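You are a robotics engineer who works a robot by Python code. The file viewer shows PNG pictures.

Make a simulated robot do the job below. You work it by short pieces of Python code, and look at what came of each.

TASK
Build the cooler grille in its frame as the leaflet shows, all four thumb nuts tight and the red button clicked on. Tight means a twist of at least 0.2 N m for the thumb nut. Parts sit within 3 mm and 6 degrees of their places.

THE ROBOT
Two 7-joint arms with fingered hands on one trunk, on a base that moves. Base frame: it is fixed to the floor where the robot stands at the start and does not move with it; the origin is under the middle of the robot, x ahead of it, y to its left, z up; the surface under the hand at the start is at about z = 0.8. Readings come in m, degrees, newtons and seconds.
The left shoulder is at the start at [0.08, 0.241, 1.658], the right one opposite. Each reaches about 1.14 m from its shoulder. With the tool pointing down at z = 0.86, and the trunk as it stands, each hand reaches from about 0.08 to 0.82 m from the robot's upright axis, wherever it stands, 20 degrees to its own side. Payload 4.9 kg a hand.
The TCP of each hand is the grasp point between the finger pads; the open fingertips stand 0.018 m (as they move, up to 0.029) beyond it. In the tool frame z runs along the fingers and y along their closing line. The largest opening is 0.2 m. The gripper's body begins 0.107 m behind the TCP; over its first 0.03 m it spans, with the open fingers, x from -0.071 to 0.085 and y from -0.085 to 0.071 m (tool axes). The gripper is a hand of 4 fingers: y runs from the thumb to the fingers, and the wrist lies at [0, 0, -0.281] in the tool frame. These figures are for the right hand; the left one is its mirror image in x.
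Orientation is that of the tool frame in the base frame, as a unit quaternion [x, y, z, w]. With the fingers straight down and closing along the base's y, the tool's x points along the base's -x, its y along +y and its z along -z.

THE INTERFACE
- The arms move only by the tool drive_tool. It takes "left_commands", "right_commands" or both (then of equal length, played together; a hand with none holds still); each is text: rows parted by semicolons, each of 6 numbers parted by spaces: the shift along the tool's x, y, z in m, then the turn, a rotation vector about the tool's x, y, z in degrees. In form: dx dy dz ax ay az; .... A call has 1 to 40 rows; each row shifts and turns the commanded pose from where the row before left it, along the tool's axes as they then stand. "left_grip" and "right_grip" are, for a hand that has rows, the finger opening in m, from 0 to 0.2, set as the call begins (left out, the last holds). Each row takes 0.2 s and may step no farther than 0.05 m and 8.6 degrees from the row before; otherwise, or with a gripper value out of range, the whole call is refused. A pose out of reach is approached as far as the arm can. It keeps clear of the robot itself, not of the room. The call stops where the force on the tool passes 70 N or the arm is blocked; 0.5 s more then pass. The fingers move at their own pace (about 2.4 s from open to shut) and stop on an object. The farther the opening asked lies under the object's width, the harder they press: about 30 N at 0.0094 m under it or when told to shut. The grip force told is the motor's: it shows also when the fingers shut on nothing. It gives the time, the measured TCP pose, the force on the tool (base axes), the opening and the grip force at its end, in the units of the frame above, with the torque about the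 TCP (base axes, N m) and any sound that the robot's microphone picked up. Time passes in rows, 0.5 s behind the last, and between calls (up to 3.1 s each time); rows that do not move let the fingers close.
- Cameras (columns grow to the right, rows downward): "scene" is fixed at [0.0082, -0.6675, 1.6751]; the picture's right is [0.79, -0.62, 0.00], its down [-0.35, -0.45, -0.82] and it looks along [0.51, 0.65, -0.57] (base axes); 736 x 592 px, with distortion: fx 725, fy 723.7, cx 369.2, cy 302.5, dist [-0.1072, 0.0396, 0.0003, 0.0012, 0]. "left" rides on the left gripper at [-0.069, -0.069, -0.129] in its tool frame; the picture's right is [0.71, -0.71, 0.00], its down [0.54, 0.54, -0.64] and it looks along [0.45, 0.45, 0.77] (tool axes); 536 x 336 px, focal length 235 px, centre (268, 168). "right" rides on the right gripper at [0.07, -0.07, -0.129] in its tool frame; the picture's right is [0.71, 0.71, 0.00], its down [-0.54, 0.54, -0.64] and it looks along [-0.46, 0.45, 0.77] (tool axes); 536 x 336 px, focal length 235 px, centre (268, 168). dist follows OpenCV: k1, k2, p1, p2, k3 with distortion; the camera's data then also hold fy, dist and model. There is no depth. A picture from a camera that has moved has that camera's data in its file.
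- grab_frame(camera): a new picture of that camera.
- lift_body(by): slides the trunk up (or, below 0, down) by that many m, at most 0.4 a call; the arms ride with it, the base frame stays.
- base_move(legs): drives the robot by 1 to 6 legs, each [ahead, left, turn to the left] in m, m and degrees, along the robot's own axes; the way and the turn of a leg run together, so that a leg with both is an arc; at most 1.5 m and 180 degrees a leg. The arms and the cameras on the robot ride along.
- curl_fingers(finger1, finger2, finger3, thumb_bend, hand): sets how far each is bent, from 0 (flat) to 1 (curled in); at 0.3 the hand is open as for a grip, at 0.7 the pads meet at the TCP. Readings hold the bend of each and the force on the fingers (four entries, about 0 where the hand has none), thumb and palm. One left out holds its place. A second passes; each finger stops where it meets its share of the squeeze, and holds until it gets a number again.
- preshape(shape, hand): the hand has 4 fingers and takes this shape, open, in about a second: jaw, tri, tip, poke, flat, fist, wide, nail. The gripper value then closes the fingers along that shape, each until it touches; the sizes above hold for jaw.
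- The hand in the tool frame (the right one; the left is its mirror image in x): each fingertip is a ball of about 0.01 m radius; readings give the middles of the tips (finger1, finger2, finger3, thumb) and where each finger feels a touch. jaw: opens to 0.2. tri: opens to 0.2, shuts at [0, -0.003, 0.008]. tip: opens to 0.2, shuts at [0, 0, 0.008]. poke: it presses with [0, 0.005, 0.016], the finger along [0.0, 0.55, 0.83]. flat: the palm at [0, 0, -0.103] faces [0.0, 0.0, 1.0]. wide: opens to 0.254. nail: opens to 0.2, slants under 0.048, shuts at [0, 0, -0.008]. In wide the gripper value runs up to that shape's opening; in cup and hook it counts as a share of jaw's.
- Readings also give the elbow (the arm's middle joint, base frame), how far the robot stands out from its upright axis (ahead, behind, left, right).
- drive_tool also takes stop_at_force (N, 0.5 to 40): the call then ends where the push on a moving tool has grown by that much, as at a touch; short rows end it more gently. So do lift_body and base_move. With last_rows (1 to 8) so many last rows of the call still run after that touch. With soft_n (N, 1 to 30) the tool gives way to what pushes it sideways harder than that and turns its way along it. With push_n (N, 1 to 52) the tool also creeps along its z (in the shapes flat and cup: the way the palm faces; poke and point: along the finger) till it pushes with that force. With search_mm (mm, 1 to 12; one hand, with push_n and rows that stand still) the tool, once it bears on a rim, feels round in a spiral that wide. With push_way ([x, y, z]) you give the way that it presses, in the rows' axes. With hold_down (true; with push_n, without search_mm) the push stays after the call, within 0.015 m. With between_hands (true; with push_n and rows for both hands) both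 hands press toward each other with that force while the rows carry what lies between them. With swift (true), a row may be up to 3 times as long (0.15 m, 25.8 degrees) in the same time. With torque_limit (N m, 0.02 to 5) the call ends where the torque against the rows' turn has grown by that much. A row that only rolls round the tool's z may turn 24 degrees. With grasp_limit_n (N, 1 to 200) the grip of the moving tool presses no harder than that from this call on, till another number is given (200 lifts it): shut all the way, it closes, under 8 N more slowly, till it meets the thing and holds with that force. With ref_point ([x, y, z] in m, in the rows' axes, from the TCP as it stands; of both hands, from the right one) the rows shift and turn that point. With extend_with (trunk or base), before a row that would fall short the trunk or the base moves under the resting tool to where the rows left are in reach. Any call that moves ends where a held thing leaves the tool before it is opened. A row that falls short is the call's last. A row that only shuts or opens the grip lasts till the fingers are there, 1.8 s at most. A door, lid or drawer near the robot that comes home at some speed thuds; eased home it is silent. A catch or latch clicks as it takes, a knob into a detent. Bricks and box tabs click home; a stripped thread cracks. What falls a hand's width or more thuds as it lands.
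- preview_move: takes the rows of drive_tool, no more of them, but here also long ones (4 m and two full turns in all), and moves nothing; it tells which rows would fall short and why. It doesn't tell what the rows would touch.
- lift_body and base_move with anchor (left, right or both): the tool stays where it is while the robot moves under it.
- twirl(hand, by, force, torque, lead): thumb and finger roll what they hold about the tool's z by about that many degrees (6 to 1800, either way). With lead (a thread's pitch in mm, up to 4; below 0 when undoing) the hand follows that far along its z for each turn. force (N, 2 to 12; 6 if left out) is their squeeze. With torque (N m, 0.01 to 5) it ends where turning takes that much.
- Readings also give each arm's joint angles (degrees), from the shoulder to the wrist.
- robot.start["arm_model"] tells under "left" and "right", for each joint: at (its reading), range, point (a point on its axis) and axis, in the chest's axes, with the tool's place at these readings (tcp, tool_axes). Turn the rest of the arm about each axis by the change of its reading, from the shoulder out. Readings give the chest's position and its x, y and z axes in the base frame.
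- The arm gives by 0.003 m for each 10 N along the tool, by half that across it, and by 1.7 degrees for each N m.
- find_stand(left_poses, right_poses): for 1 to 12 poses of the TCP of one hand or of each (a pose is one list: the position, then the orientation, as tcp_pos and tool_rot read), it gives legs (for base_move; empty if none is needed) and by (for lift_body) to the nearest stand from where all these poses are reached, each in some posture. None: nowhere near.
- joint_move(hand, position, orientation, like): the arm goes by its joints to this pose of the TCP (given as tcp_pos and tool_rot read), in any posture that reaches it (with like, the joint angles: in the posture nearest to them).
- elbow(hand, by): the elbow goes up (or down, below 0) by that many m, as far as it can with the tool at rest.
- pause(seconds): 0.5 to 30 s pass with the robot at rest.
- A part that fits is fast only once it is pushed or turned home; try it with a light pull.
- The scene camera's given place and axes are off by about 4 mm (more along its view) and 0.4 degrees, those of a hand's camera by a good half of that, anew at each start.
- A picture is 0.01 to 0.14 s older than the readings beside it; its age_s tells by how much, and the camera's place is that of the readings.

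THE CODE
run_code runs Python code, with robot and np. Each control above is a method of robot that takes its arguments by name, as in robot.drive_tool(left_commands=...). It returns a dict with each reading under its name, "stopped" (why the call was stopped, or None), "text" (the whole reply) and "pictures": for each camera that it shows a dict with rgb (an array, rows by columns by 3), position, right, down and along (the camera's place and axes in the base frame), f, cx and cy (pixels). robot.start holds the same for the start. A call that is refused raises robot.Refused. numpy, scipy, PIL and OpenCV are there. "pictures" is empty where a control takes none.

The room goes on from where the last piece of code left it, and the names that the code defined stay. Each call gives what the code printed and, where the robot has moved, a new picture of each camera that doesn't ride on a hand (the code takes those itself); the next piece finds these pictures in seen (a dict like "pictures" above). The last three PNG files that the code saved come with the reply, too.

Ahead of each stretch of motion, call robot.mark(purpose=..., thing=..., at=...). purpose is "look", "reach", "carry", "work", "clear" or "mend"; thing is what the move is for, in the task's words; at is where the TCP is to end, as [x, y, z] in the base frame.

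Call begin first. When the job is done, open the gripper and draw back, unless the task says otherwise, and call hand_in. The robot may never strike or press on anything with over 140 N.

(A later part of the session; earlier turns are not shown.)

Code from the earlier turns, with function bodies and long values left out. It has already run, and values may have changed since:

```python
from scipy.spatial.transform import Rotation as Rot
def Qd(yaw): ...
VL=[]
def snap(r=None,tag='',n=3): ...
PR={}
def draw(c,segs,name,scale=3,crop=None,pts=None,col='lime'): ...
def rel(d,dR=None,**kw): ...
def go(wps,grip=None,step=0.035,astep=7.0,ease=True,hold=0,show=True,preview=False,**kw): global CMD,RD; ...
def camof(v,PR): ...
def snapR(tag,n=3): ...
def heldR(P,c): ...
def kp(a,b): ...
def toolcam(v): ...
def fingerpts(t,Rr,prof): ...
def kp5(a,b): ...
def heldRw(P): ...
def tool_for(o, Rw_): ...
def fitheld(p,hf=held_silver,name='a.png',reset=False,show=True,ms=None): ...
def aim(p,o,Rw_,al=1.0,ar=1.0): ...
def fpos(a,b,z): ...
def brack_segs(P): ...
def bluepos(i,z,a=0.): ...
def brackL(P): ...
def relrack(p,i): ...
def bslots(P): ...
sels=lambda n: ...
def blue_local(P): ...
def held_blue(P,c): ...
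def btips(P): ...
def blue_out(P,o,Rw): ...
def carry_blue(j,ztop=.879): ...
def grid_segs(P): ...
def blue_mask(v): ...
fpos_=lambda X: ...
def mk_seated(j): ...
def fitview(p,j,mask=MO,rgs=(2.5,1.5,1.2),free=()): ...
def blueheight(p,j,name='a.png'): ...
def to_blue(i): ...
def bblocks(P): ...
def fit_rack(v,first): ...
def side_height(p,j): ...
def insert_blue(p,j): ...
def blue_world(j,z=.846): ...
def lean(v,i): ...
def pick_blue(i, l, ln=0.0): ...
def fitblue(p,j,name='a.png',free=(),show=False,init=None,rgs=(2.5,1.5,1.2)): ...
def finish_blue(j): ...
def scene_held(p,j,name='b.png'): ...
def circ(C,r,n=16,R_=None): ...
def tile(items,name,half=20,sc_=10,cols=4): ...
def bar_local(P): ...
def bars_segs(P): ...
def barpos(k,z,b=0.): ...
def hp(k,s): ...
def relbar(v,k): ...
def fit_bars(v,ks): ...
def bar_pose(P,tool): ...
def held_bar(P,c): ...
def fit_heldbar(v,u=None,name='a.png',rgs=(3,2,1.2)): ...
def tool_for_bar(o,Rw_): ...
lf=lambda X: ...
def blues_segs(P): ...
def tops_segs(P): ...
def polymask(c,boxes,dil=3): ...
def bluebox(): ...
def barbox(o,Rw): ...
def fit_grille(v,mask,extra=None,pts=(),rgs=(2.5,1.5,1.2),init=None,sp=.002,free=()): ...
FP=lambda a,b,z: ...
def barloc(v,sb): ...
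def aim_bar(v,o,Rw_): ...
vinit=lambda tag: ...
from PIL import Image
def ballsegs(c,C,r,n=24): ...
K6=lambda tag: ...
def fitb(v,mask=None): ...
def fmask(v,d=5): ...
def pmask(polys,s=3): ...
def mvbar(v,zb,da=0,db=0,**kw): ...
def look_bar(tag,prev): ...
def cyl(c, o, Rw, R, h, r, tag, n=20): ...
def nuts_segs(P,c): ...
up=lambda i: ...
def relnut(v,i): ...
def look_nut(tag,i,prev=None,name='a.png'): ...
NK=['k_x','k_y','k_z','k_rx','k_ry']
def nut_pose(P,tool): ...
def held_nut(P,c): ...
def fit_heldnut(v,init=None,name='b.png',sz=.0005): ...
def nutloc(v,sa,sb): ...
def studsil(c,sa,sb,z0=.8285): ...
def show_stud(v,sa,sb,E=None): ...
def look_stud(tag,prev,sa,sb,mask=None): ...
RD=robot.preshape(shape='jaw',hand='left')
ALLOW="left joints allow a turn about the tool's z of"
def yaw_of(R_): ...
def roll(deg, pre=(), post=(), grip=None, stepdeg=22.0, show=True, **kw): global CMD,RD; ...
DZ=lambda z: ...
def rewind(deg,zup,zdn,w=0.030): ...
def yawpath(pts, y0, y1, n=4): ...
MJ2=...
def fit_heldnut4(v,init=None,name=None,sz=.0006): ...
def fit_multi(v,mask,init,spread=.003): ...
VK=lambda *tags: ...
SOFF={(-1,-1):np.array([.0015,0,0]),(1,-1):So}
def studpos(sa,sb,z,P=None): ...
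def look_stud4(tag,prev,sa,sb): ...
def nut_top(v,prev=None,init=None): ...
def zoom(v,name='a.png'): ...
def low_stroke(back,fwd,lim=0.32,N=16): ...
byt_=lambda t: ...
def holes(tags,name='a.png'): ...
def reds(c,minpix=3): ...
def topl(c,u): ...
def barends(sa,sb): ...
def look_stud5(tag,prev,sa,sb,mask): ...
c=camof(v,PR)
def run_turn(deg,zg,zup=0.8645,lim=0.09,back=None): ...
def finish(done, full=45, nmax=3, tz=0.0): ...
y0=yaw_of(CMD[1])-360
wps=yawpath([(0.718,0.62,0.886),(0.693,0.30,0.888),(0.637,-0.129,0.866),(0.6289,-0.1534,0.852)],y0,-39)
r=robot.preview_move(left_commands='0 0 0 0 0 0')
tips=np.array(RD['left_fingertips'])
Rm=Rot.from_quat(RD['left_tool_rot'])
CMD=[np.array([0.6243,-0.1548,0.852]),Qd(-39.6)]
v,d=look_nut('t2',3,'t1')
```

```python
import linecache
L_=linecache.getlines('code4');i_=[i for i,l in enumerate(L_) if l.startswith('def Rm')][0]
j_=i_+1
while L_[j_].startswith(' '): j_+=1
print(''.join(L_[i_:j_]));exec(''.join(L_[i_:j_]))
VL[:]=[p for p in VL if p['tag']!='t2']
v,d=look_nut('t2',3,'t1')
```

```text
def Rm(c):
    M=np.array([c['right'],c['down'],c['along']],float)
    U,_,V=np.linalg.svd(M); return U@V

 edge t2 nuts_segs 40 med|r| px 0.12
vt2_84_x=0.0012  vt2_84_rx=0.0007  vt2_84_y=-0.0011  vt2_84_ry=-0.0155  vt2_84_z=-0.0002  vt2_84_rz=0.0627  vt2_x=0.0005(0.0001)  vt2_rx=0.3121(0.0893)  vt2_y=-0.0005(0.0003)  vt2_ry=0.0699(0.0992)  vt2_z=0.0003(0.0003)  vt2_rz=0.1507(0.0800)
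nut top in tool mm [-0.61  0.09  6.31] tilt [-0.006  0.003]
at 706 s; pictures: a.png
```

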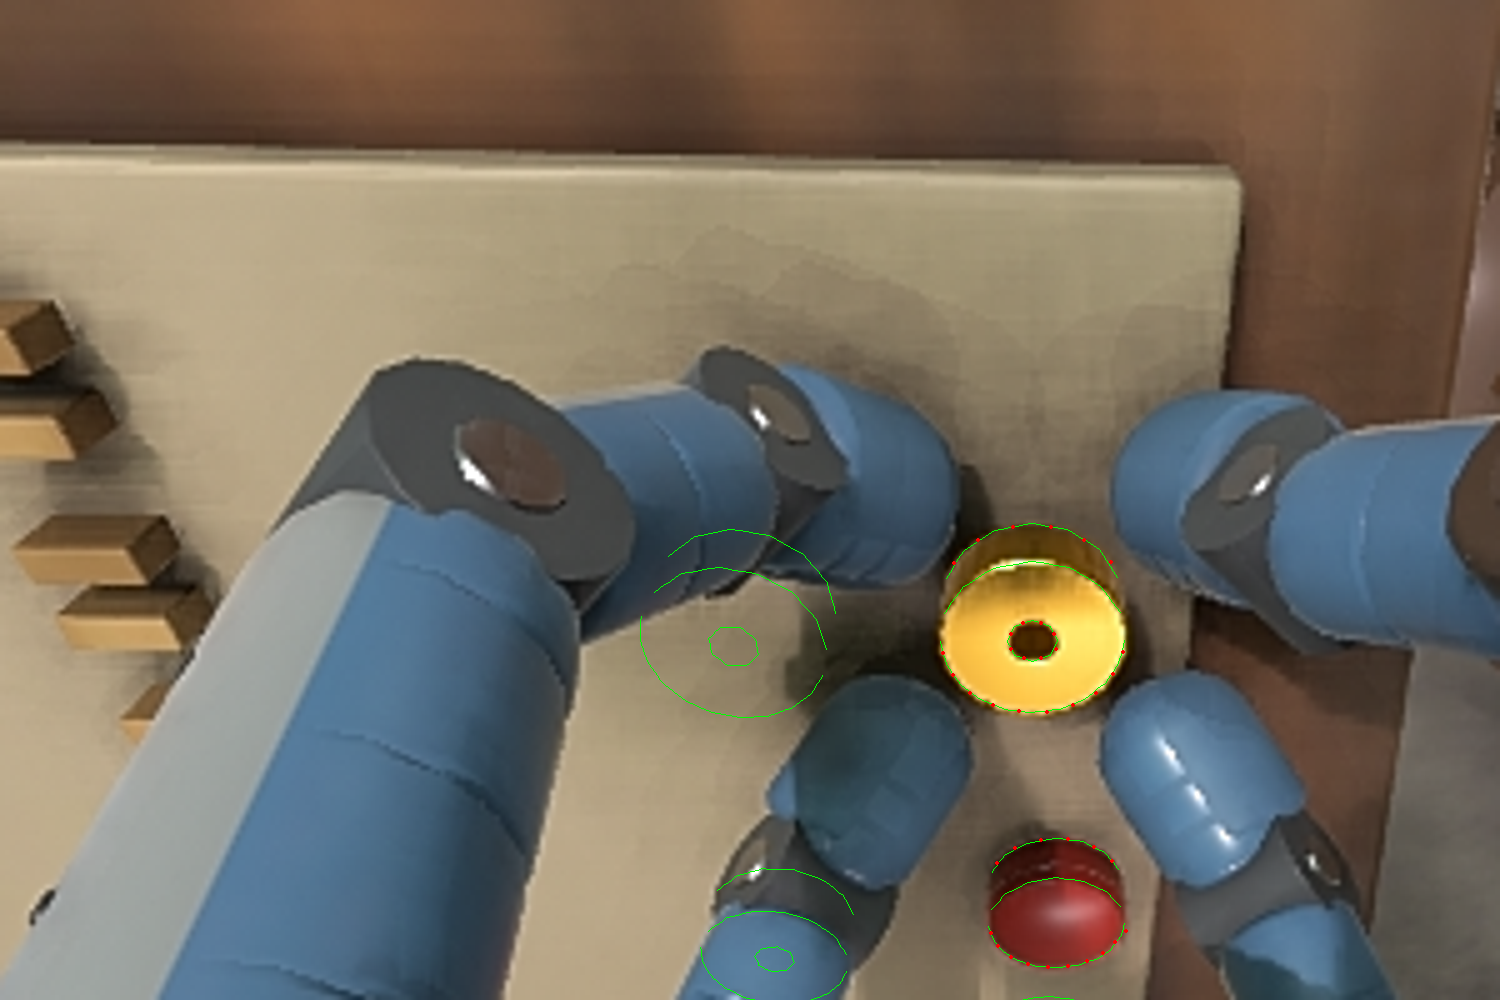

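```python
rel([0.0003,-0.0003,0.0008],grip=0.014,hold=5,grasp_limit_n=7)
S4=studpos(-1,1,PR['t_z']);print(S4)
robot.mark(purpose='carry',thing='thumb nut',at=[float(S4[0]),float(S4[1]),0.853])
rel([0,0,0.02],step=0.01)
v=snap(RD,'t3');fit_heldnut4(v,[0,0,.0058,0,0],name='a.png')
for yy in (100,120):
    wps=yawpath([(0.60,-0.08,0.886),(0.50,0.55,0.886),(S4[0]+.003,S4[1]-.001,0.877)],yaw_of(CMD[1]),yy)
    go(wps,astep=8.3,preview=True)
```

```text
t 708.1  pos [0.6229, -0.1537, 0.8271] F [0.0, -0.7, 0.7] T [0.01, -0.01, 0.03] w 0.0257 gf 6.7 ff [4.9, 4.5, 4.8, 4.2, 0.0]
   q [-4.5, 11.6, -27.6, 92.3, 5.7, -102.4, 96.1] tips [[-20.0, -0.2, 5.8], [-0.5, 18.8, 7.0], [19.6, -1.2, 7.6], [0.5, -19.4, 7.3]]
   >> left_touch: [[-0.0119, 0.0014, 0.0068], [0.0015, 0.0118, 0.0063], [0.013, -0.0011, 0.0072], [-0.0002, -0.0136, 0.0074]]
   err mm [-0.9  0.6 -2.1] deg [-0.18  0.19 -0.17]
[0.49153799 0.63430917 0.84181143]
t 709.3  pos [0.6243, -0.153, 0.8486] F [0.2, -1.1, -1.4] T [-0.01, 0.0, 0.0] w 0.0251 gf 7.1 ff [4.5, 4.4, 4.6, 4.3, 0.0]
   q [-2.4, 12.2, -30.1, 94.9, 6.5, -105.2, 96.7] tips [[-19.2, 0.5, 7.1], [-0.5, 18.8, 7.0], [19.5, -0.5, 7.1], [0.5, -19.4, 7.3]]
   >> left_touch: [[-0.0117, 0.0014, 0.0068], [0.0011, 0.0124, 0.0068], [0.0119, -0.0017, 0.0064], [-0.002, -0.0132, 0.0072]]
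   err mm [ 0.5  1.3 -0.6] deg [-0.18  0.19 -0.17]
 edge t3 held_nut 17 med|r| px 0.05
held [np.float64(0.6), np.float64(0.31), np.float64(5.82), np.float64(0.26), np.float64(-0.98)]
every row is in reach
left fingertips at the last pose, as now bent (base frame): [[0.49, 0.654, 0.869], [0.475, 0.631, 0.869], [0.497, 0.614, 0.869], [0.513, 0.637, 0.869]]
every row is in reach
left fingertips at the last pose, as now bent (base frame): [[0.484, 0.651, 0.869], [0.477, 0.624, 0.869], [0.504, 0.616, 0.869], [0.511, 0.643, 0.869]]
at 709 s; pictures: scene, a.png
```

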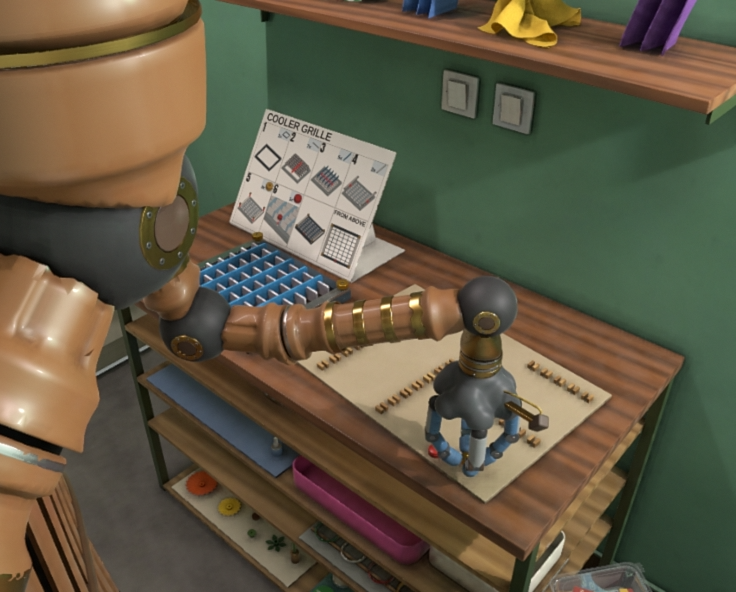

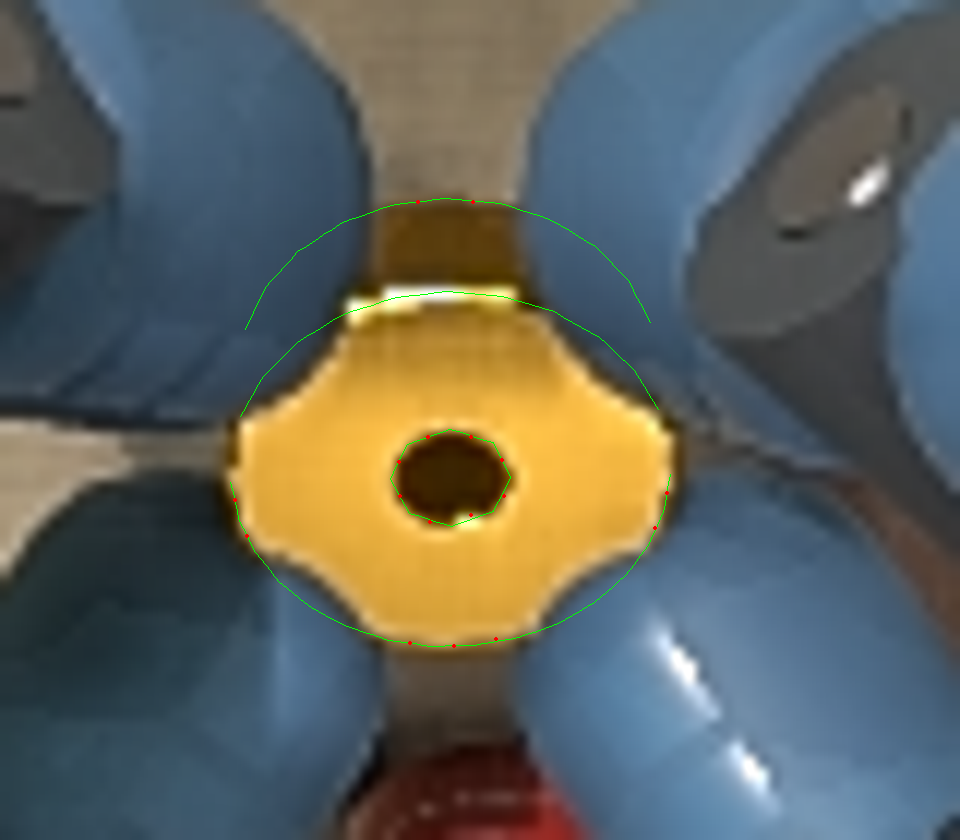

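```python
wps=yawpath([(0.60,-0.08,0.886),(0.50,0.55,0.886),(S4[0]+.003,S4[1]-.001,0.877)],yaw_of(CMD[1]),114)
go(wps,astep=8.3);print(RD.get(ALLOW))
v=snap(RD,'t4',n=6);fit_heldnut4(v,[PR[k] for k in NK])
print(np.round(vinit('s4'),4))
E=fit_multi(v,MJ2,list(vinit('s4')),.003);d=nutloc(v,-1,1)
c=camof(v,PR);draw(c,np.concatenate([blues_segs(PR,c)[1],studsil(c,-1,1),barends(-1,1)]),'a.png',3,(0,0,536,336),E[0][4])
```

```text
t 715.5  pos [0.4945, 0.6347, 0.8756] F [0.4, 0.4, 0.0] T [0.01, -0.01, 0.01] w 0.0239 gf 6.8 ff [4.9, 4.5, 5.2, 4.5, 0.0]
   q [49.8, 10.3, 24.2, 100.1, -4.3, -109.6, 141.9] tips [[-19.2, 0.5, 7.1], [1.3, 19.5, 7.4], [19.2, -1.3, 6.7], [0.2, -19.1, 7.8]]
   >> left_touch: [[-0.0121, 0.001, 0.0075], [0.0021, 0.0104, 0.0068], [0.0118, -0.0022, 0.0073], [-0.0011, -0.0131, 0.0076]]
   err mm [-0.   1.4 -1.4] deg [-0.16 -0.03  0.08]
[320.0, -30.0]
 edge t4 held_nut 18 med|r| px 0.08
held [np.float64(0.24), np.float64(-0.13), np.float64(5.63), np.float64(1.27), np.float64(-1.81)]
[-0.0037  0.0006 -0.0026  0.0214  0.3307 -0.4269]
 edge t4 blues_segs 43 med|r| px 0.09
 edge t4 tops_segs 40 med|r| px 0.05
vt4_98_x=0.0003  vt4_98_rx=-0.0051  vt4_98_y=-0.0001  vt4_98_ry=-0.0151  vt4_98_z=0.0001  vt4_98_rz=-0.0519  vt4_x=-0.0020(0.0003)  vt4_rx=0.0818(0.0847)  vt4_y=0.0031(0.0004)  vt4_ry=0.2448(0.1494)  vt4_z=-0.0022(0.0007)  vt4_rz=-0.3923(0.0595)
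nut foot - stud top mm (world) [ 3.44  2.49 11.97] nut axis [-0.2 -2.1] tool axis [0.23 0.09]
Traceback (most recent call last):
  File "code267", line 6, in <module>
    c=camof(v,PR);draw(c,np.concatenate([blues_segs(PR,c)[1],studsil(c,-1,1),barends(-1,1)]),'a.png',3,(0,0,536,336),E[0][4])
                                         ~~~~~~~~~~^^^^^^
TypeError: blues_segs() takes 1 positional argument but 2 were given
at 716 s; pictures: scene
```

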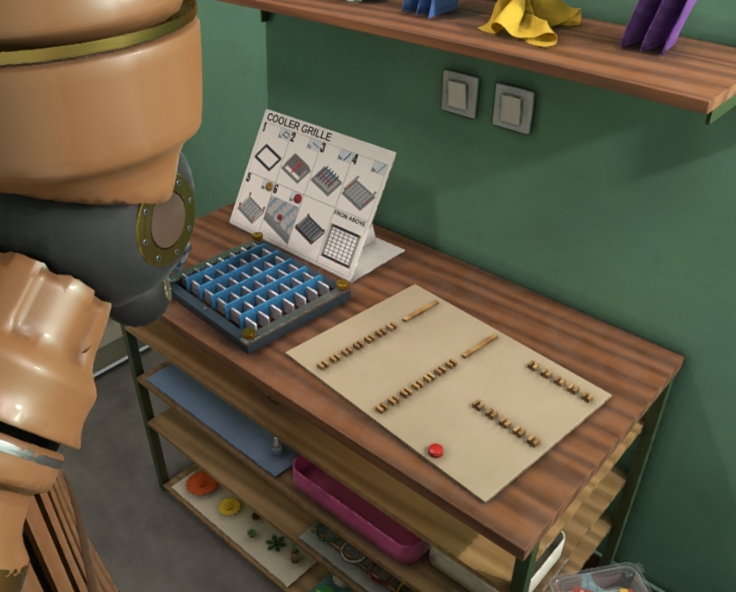

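```python
c=camof(v,PR);draw(c,np.concatenate([blues_segs(PR)[1],studsil(c,-1,1),barends(-1,1)]),'a.png',3,(0,0,536,336),E[0][4])
p2=dict(c);im=np.asarray(v.get('rgbf',v['rgb'])).astype(float);lo,hi=np.percentile(im[90:128,258:278],[2,98]);p2['rgb']=np.clip((im-lo*.7)/(hi-lo*.7)*240,0,255).astype(np.uint8)
draw(p2,np.concatenate([studsil(c,-1,1),barends(-1,1)]),'b.png',16,(237,90,297,150));Image.fromarray(p2['rgb']).crop((237,90,297,150)).resize((960,960),Image.BICUBIC).save('c.png')
```

```text
at 716 s; pictures: a.png, b.png, c.png
```

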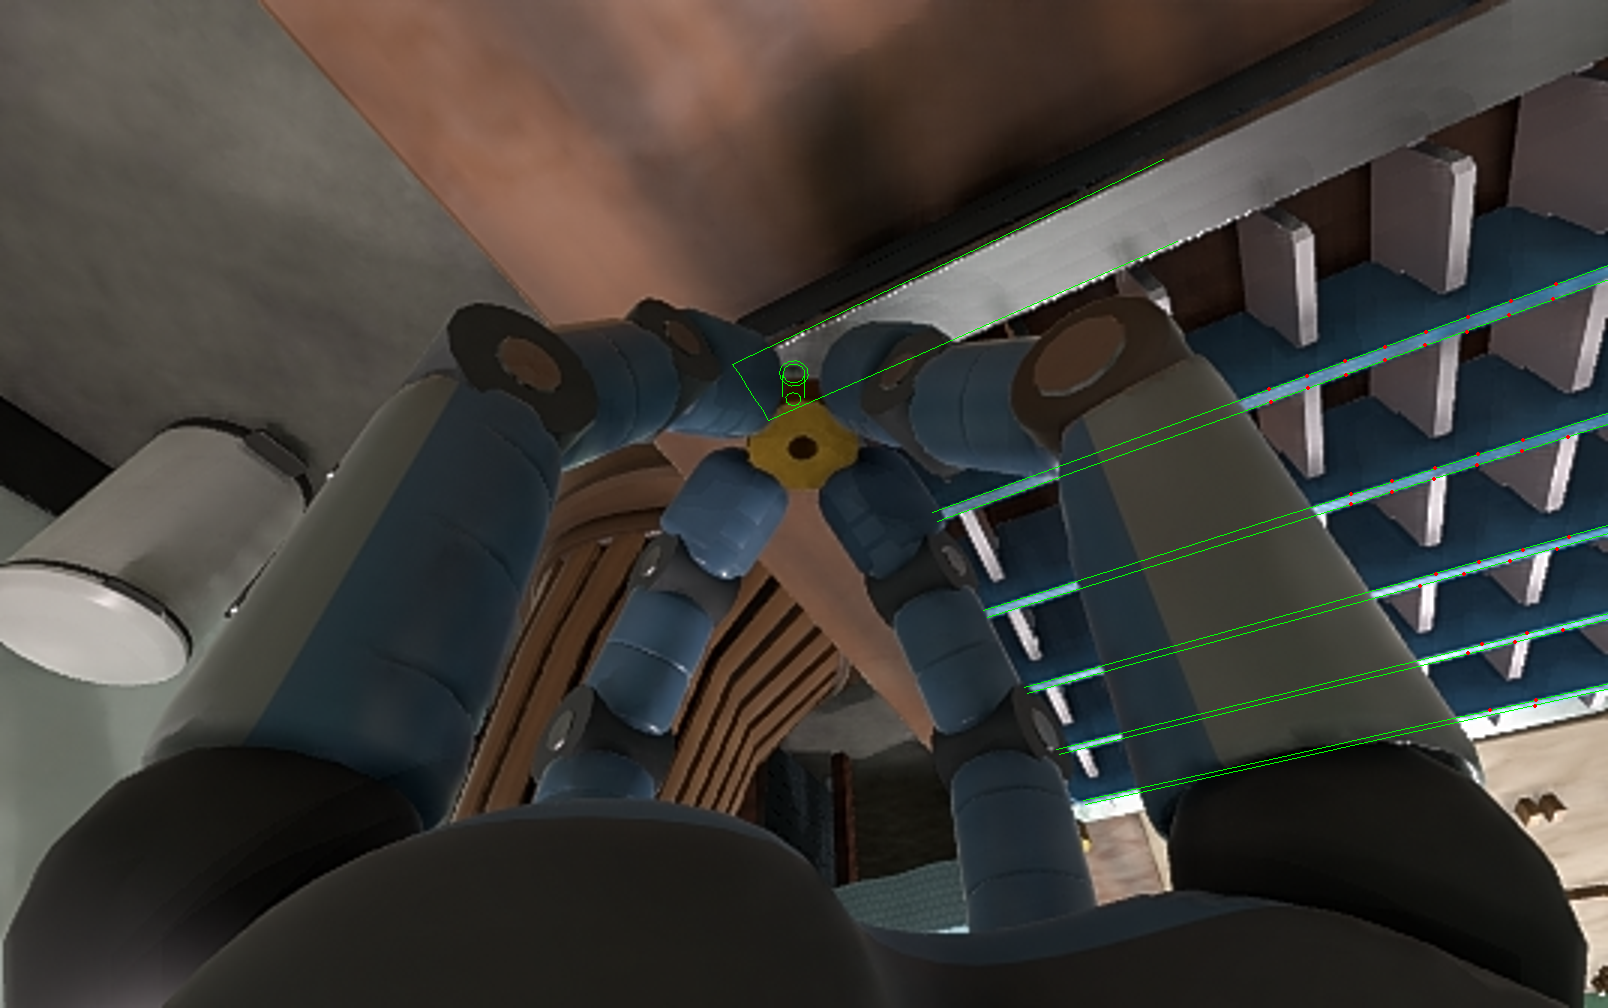

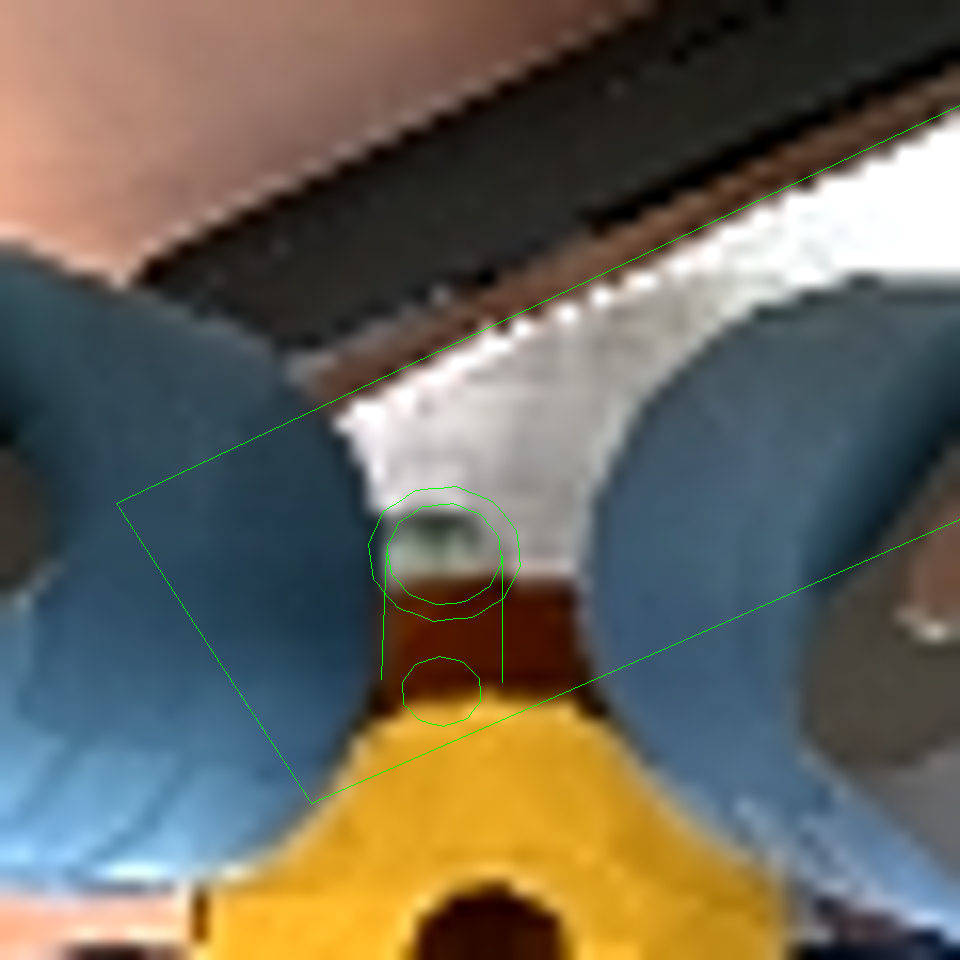

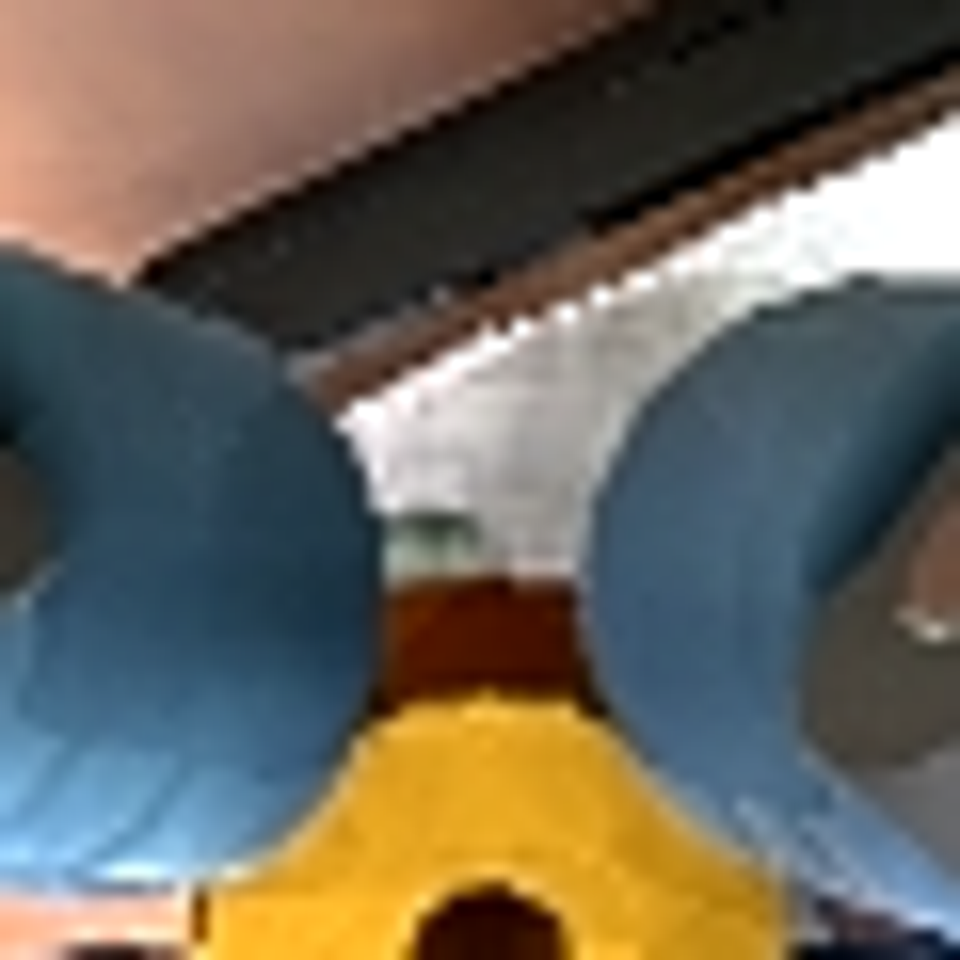

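```python
SOFF[(-1,1)]=SOFF[(-1,1)]+np.array([-0.0006,-0.0002,0])
d=nutloc(v,-1,1)
rel([-d[0],-d[1],-(d[2]-0.0025)],step=0.006,hold=1)
v,d=look_stud5('t5','t4',-1,1,MJ2)
```

```text
nut foot - stud top mm (world) [ 4.04  2.69 11.97] nut axis [-0.2 -2.1] tool axis [0.23 0.09]
t 716.4  pos [0.49, 0.6324, 0.8652] F [0.2, -0.1, -0.3] T [-0.01, 0.02, 0.01] w 0.0238 gf 6.9 ff [5.1, 4.5, 5.4, 4.6, 0.0]
   q [49.7, 9.4, 24.4, 99.9, -4.0, -108.6, 142.0] tips [[-19.7, -0.4, 6.9], [1.3, 19.5, 7.4], [19.2, -1.3, 6.7], [0.2, -19.1, 7.8]]
   >> left_touch: [[-0.0115, 0.0012, 0.0066], [0.0016, 0.0111, 0.0068], [0.0117, -0.0022, 0.0071], [-0.0017, -0.0131, 0.0074]]
   err mm [-0.5  1.8 -2.3] deg [-0.16 -0.03  0.08]
 edge t5 held_nut 18 med|r| px 0.1
held [np.float64(0.36), np.float64(-0.31), np.float64(5.62), np.float64(1.41), np.float64(-1.75)]
 edge t5 blues_segs 43 med|r| px 0.08
 edge t5 tops_segs 37 med|r| px 0.07
vt5_x=-0.0012(0.0003)  vt5_rx=0.1332(0.0780)  vt5_y=0.0025(0.0003)  vt5_ry=0.1498(0.1526)  vt5_z=-0.0008(0.0007)  vt5_rz=-0.3513(0.0592)
nut foot - stud top mm (world) [-0.21 -0.17  3.16] nut axis [-0.5 -2.1] tool axis [0.13 0.04]
at 716 s; pictures: scene, b.png, c.png
```

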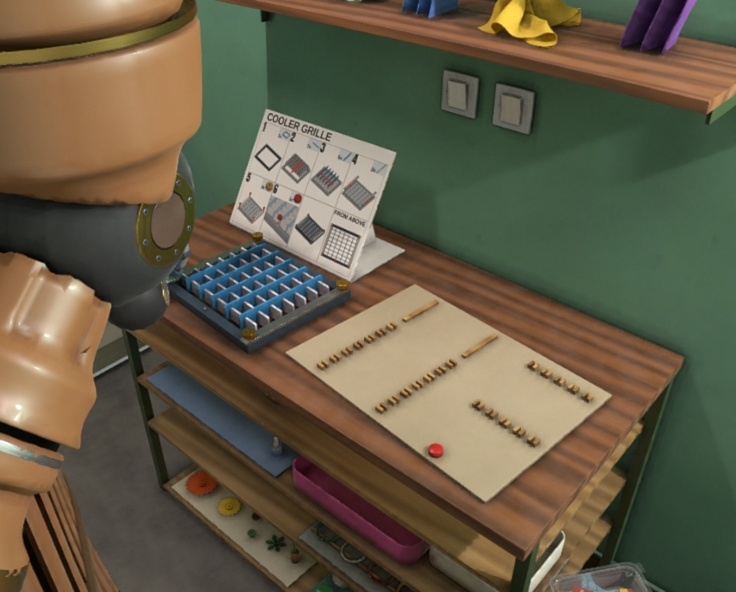

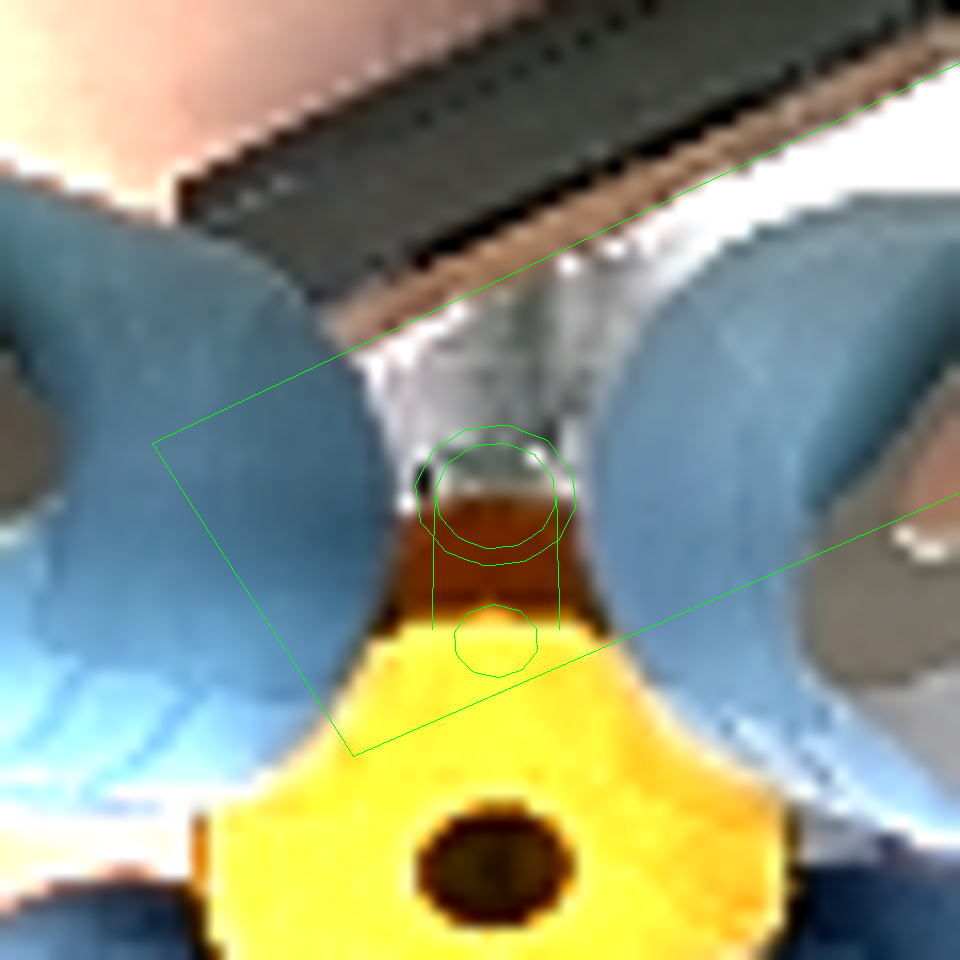

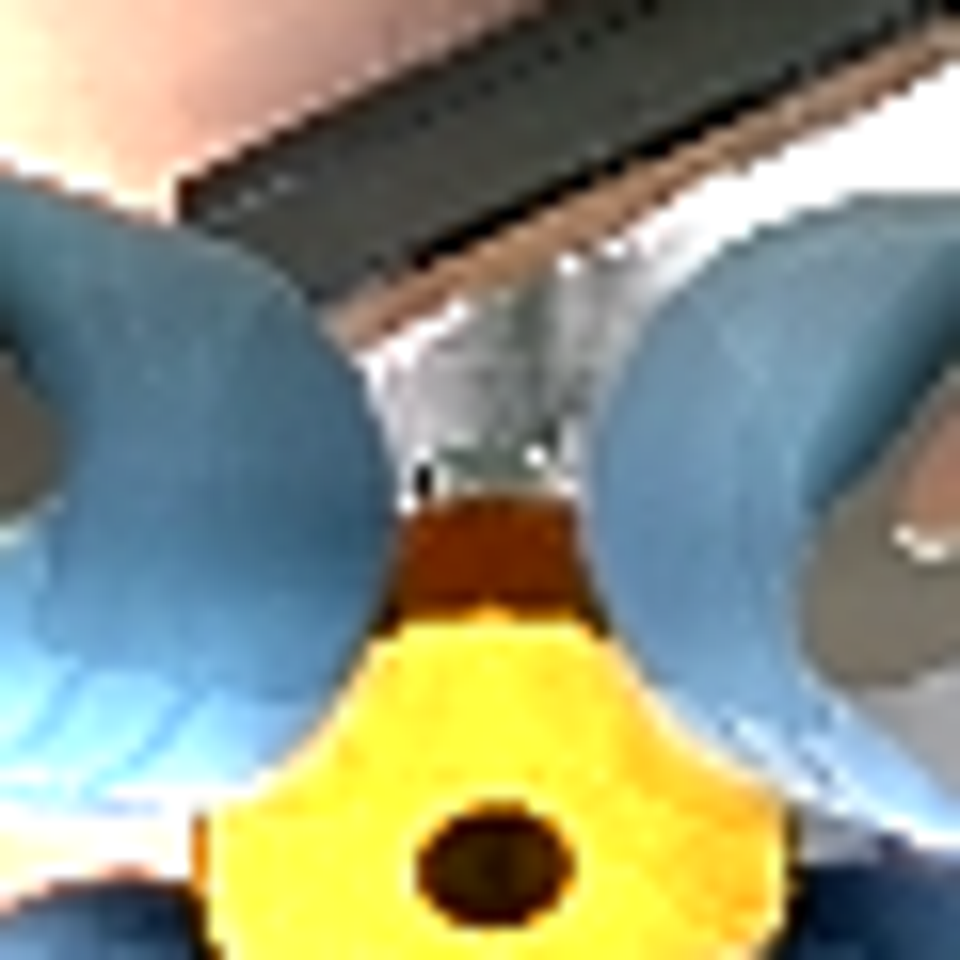

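```python
print(CMD[0])
rel([0.0001,0.0001,-0.0135],step=0.002,stop_at_force=2.5)
print(CMD[0])
v,d=look_stud5('t6','t5',-1,1,MJ2)
holes(['t5','t6','s5','s6'])
```

```text
[0.49049955 0.63062291 0.86752954]
t 717.8 STOPPED pos [0.4889, 0.6315, 0.8634] F [0.3, 0.2, 1.1] T [0.06, -0.02, 0.01] w 0.0238 gf 7.8 ff [5.4, 4.5, 5.0, 5.6, 0.0]
   q [49.6, 9.2, 24.5, 99.6, -3.9, -108.2, 142.0] tips [[-19.9, 0.1, 7.3], [0.2, 18.0, 6.7], [19.2, -1.3, 6.7], [0.2, -19.1, 7.8]]
   >> left_touch: [[-0.0125, 0.0012, 0.0068], [0.0009, 0.0111, 0.0063], [0.0123, -0.002, 0.0079], [-0.0005, -0.0127, 0.0082]]
   >> stopped in row 5 (left hand): the force on the tool changed by as much as was asked; the commanded pose now lies on the row's line, as far along as the tool got
   err mm [-1.6  0.8 -0. ] deg [-0.16 -0.03  0.08]
[0.49053009 0.63065345 0.8634058 ]
 edge t6 held_nut 19 med|r| px 0.08
held [np.float64(0.2), np.float64(-0.29), np.float64(5.54), np.float64(1.54), np.float64(-1.81)]
 edge t6 blues_segs 38 med|r| px 0.11
 edge t6 tops_segs 36 med|r| px 0.08
vt6_x=-0.0005(0.0003)  vt6_rx=0.1851(0.0795)  vt6_y=0.0028(0.0003)  vt6_ry=0.1643(0.1600)  vt6_z=-0.0016(0.0007)  vt6_rz=-0.3248(0.0632)
nut foot - stud top mm (world) [-0.13 -0.66 -0.2 ] nut axis [-0.6 -2.3] tool axis [ 0.13 -0.02]
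at 718 s; pictures: scene, b.png, c.png, a.png
```

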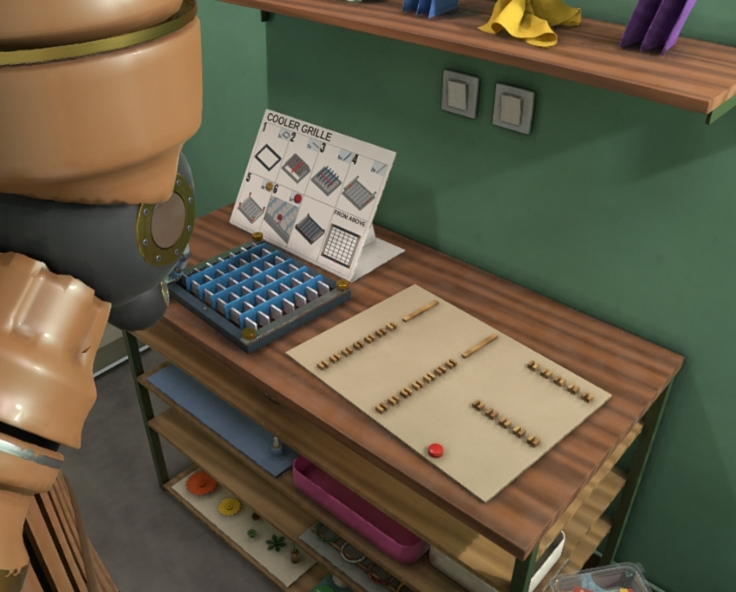

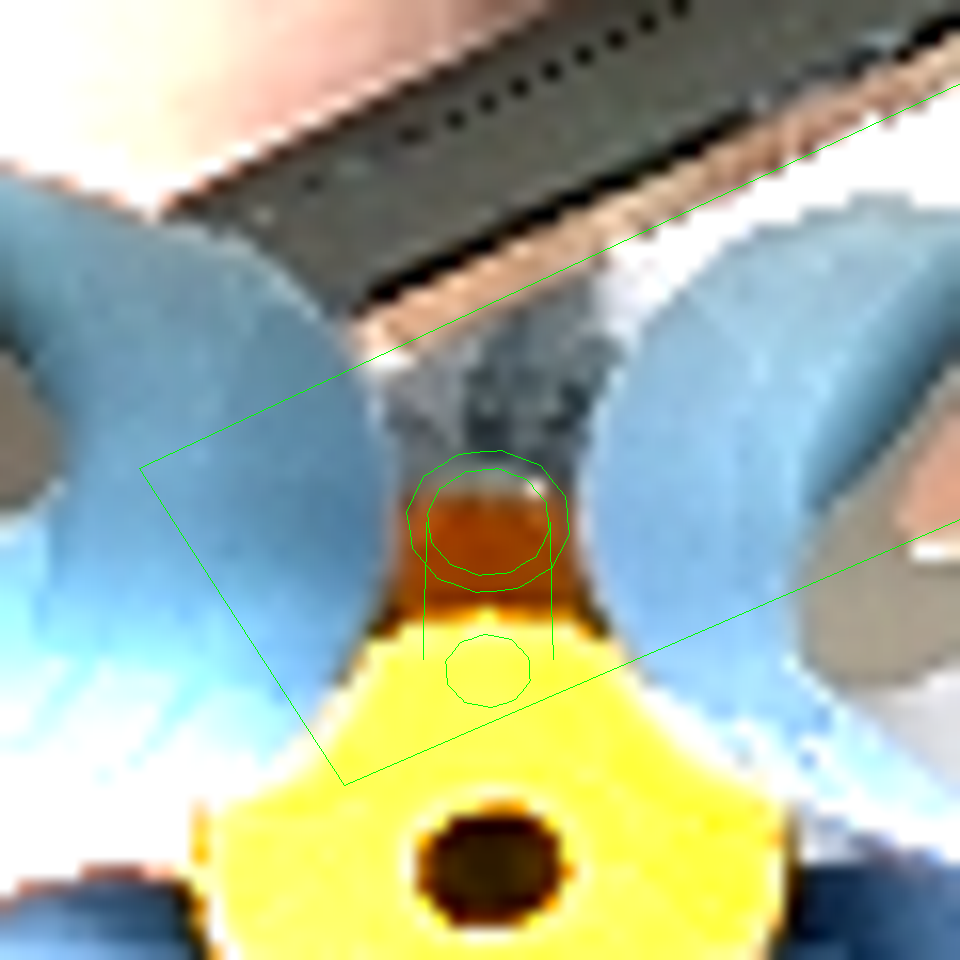

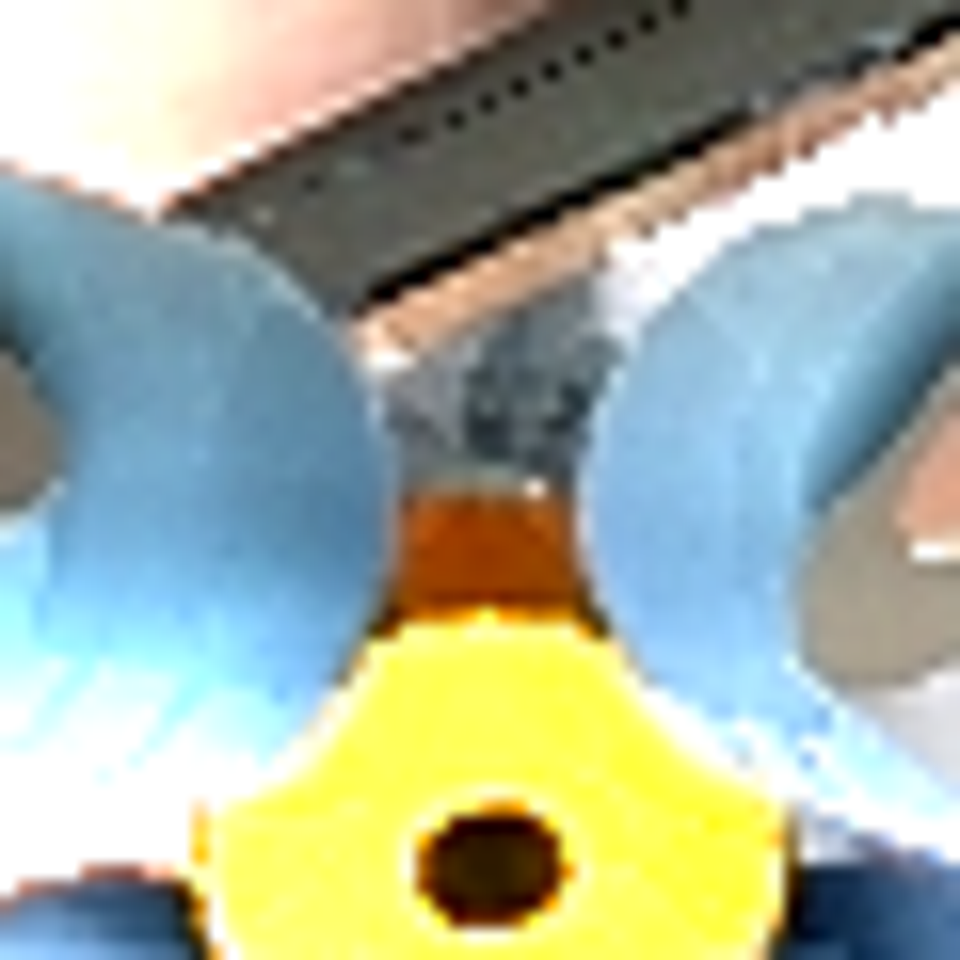

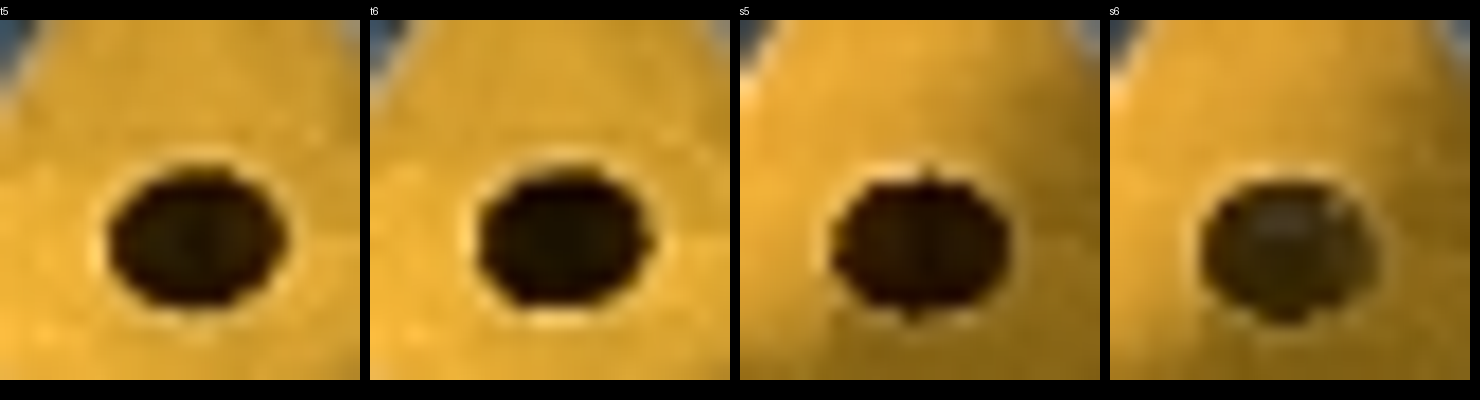

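```python
go([(CMD[0]+[0.0001,0.0006,0.0],CMD[1]),(CMD[0]+[0.0001,0.0006,-0.010],CMD[1])],step=0.0015,stop_at_force=3.5)
print(CMD[0])
v,d=look_stud5('t7','t6',-1,1,MJ2)
holes(['t6','t7','s6'])
```

```text
t 720.3 STOPPED pos [0.4899, 0.6346, 0.853] F [1.1, 4.0, -1.0] T [0.01, -0.01, 0.01] w 0.0249 gf 7.7 ff [6.2, 4.0, 4.3, 6.1, 0.0]
   q [49.5, 9.0, 24.6, 98.5, -3.7, -106.8, 142.1] tips [[-19.8, -1.1, 7.1], [0.2, 18.0, 6.7], [18.9, -1.2, 5.8], [0.2, -19.1, 7.8]]
   >> left_touch: [[-0.0131, 0.0007, 0.007], [0.0009, 0.0118, 0.007], [0.0119, -0.0017, 0.0059], [-0.0015, -0.0127, 0.0081]]
   >> stopped in row 9 (left hand): the force on the tool changed by as much as was asked; the commanded pose now lies on the row's line, as far along as the tool got
   err mm [-0.7  3.3  0. ] deg [-0.22 -0.13  0.08]
[0.49063009 0.63125345 0.853     ]
 edge t7 held_nut 18 med|r| px 0.15
held [np.float64(-0.22), np.float64(-0.56), np.float64(5.13), np.float64(1.89), np.float64(-1.08)]
 edge t7 blues_segs 35 med|r| px 0.1
 edge t7 tops_segs 35 med|r| px 0.07
vt7_x=-0.0011(0.0003)  vt7_rx=0.2760(0.0768)  vt7_y=0.0012(0.0004)  vt7_ry=0.0789(0.1656)  vt7_z=-0.0016(0.0007)  vt7_rz=-0.3509(0.0673)
nut foot - stud top mm (world) [ 0.21  0.48 -9.8 ] nut axis [-1.3 -1.8] tool axis [ 0.03 -0.03]
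at 720 s; pictures: scene, b.png, c.png, a.png
```

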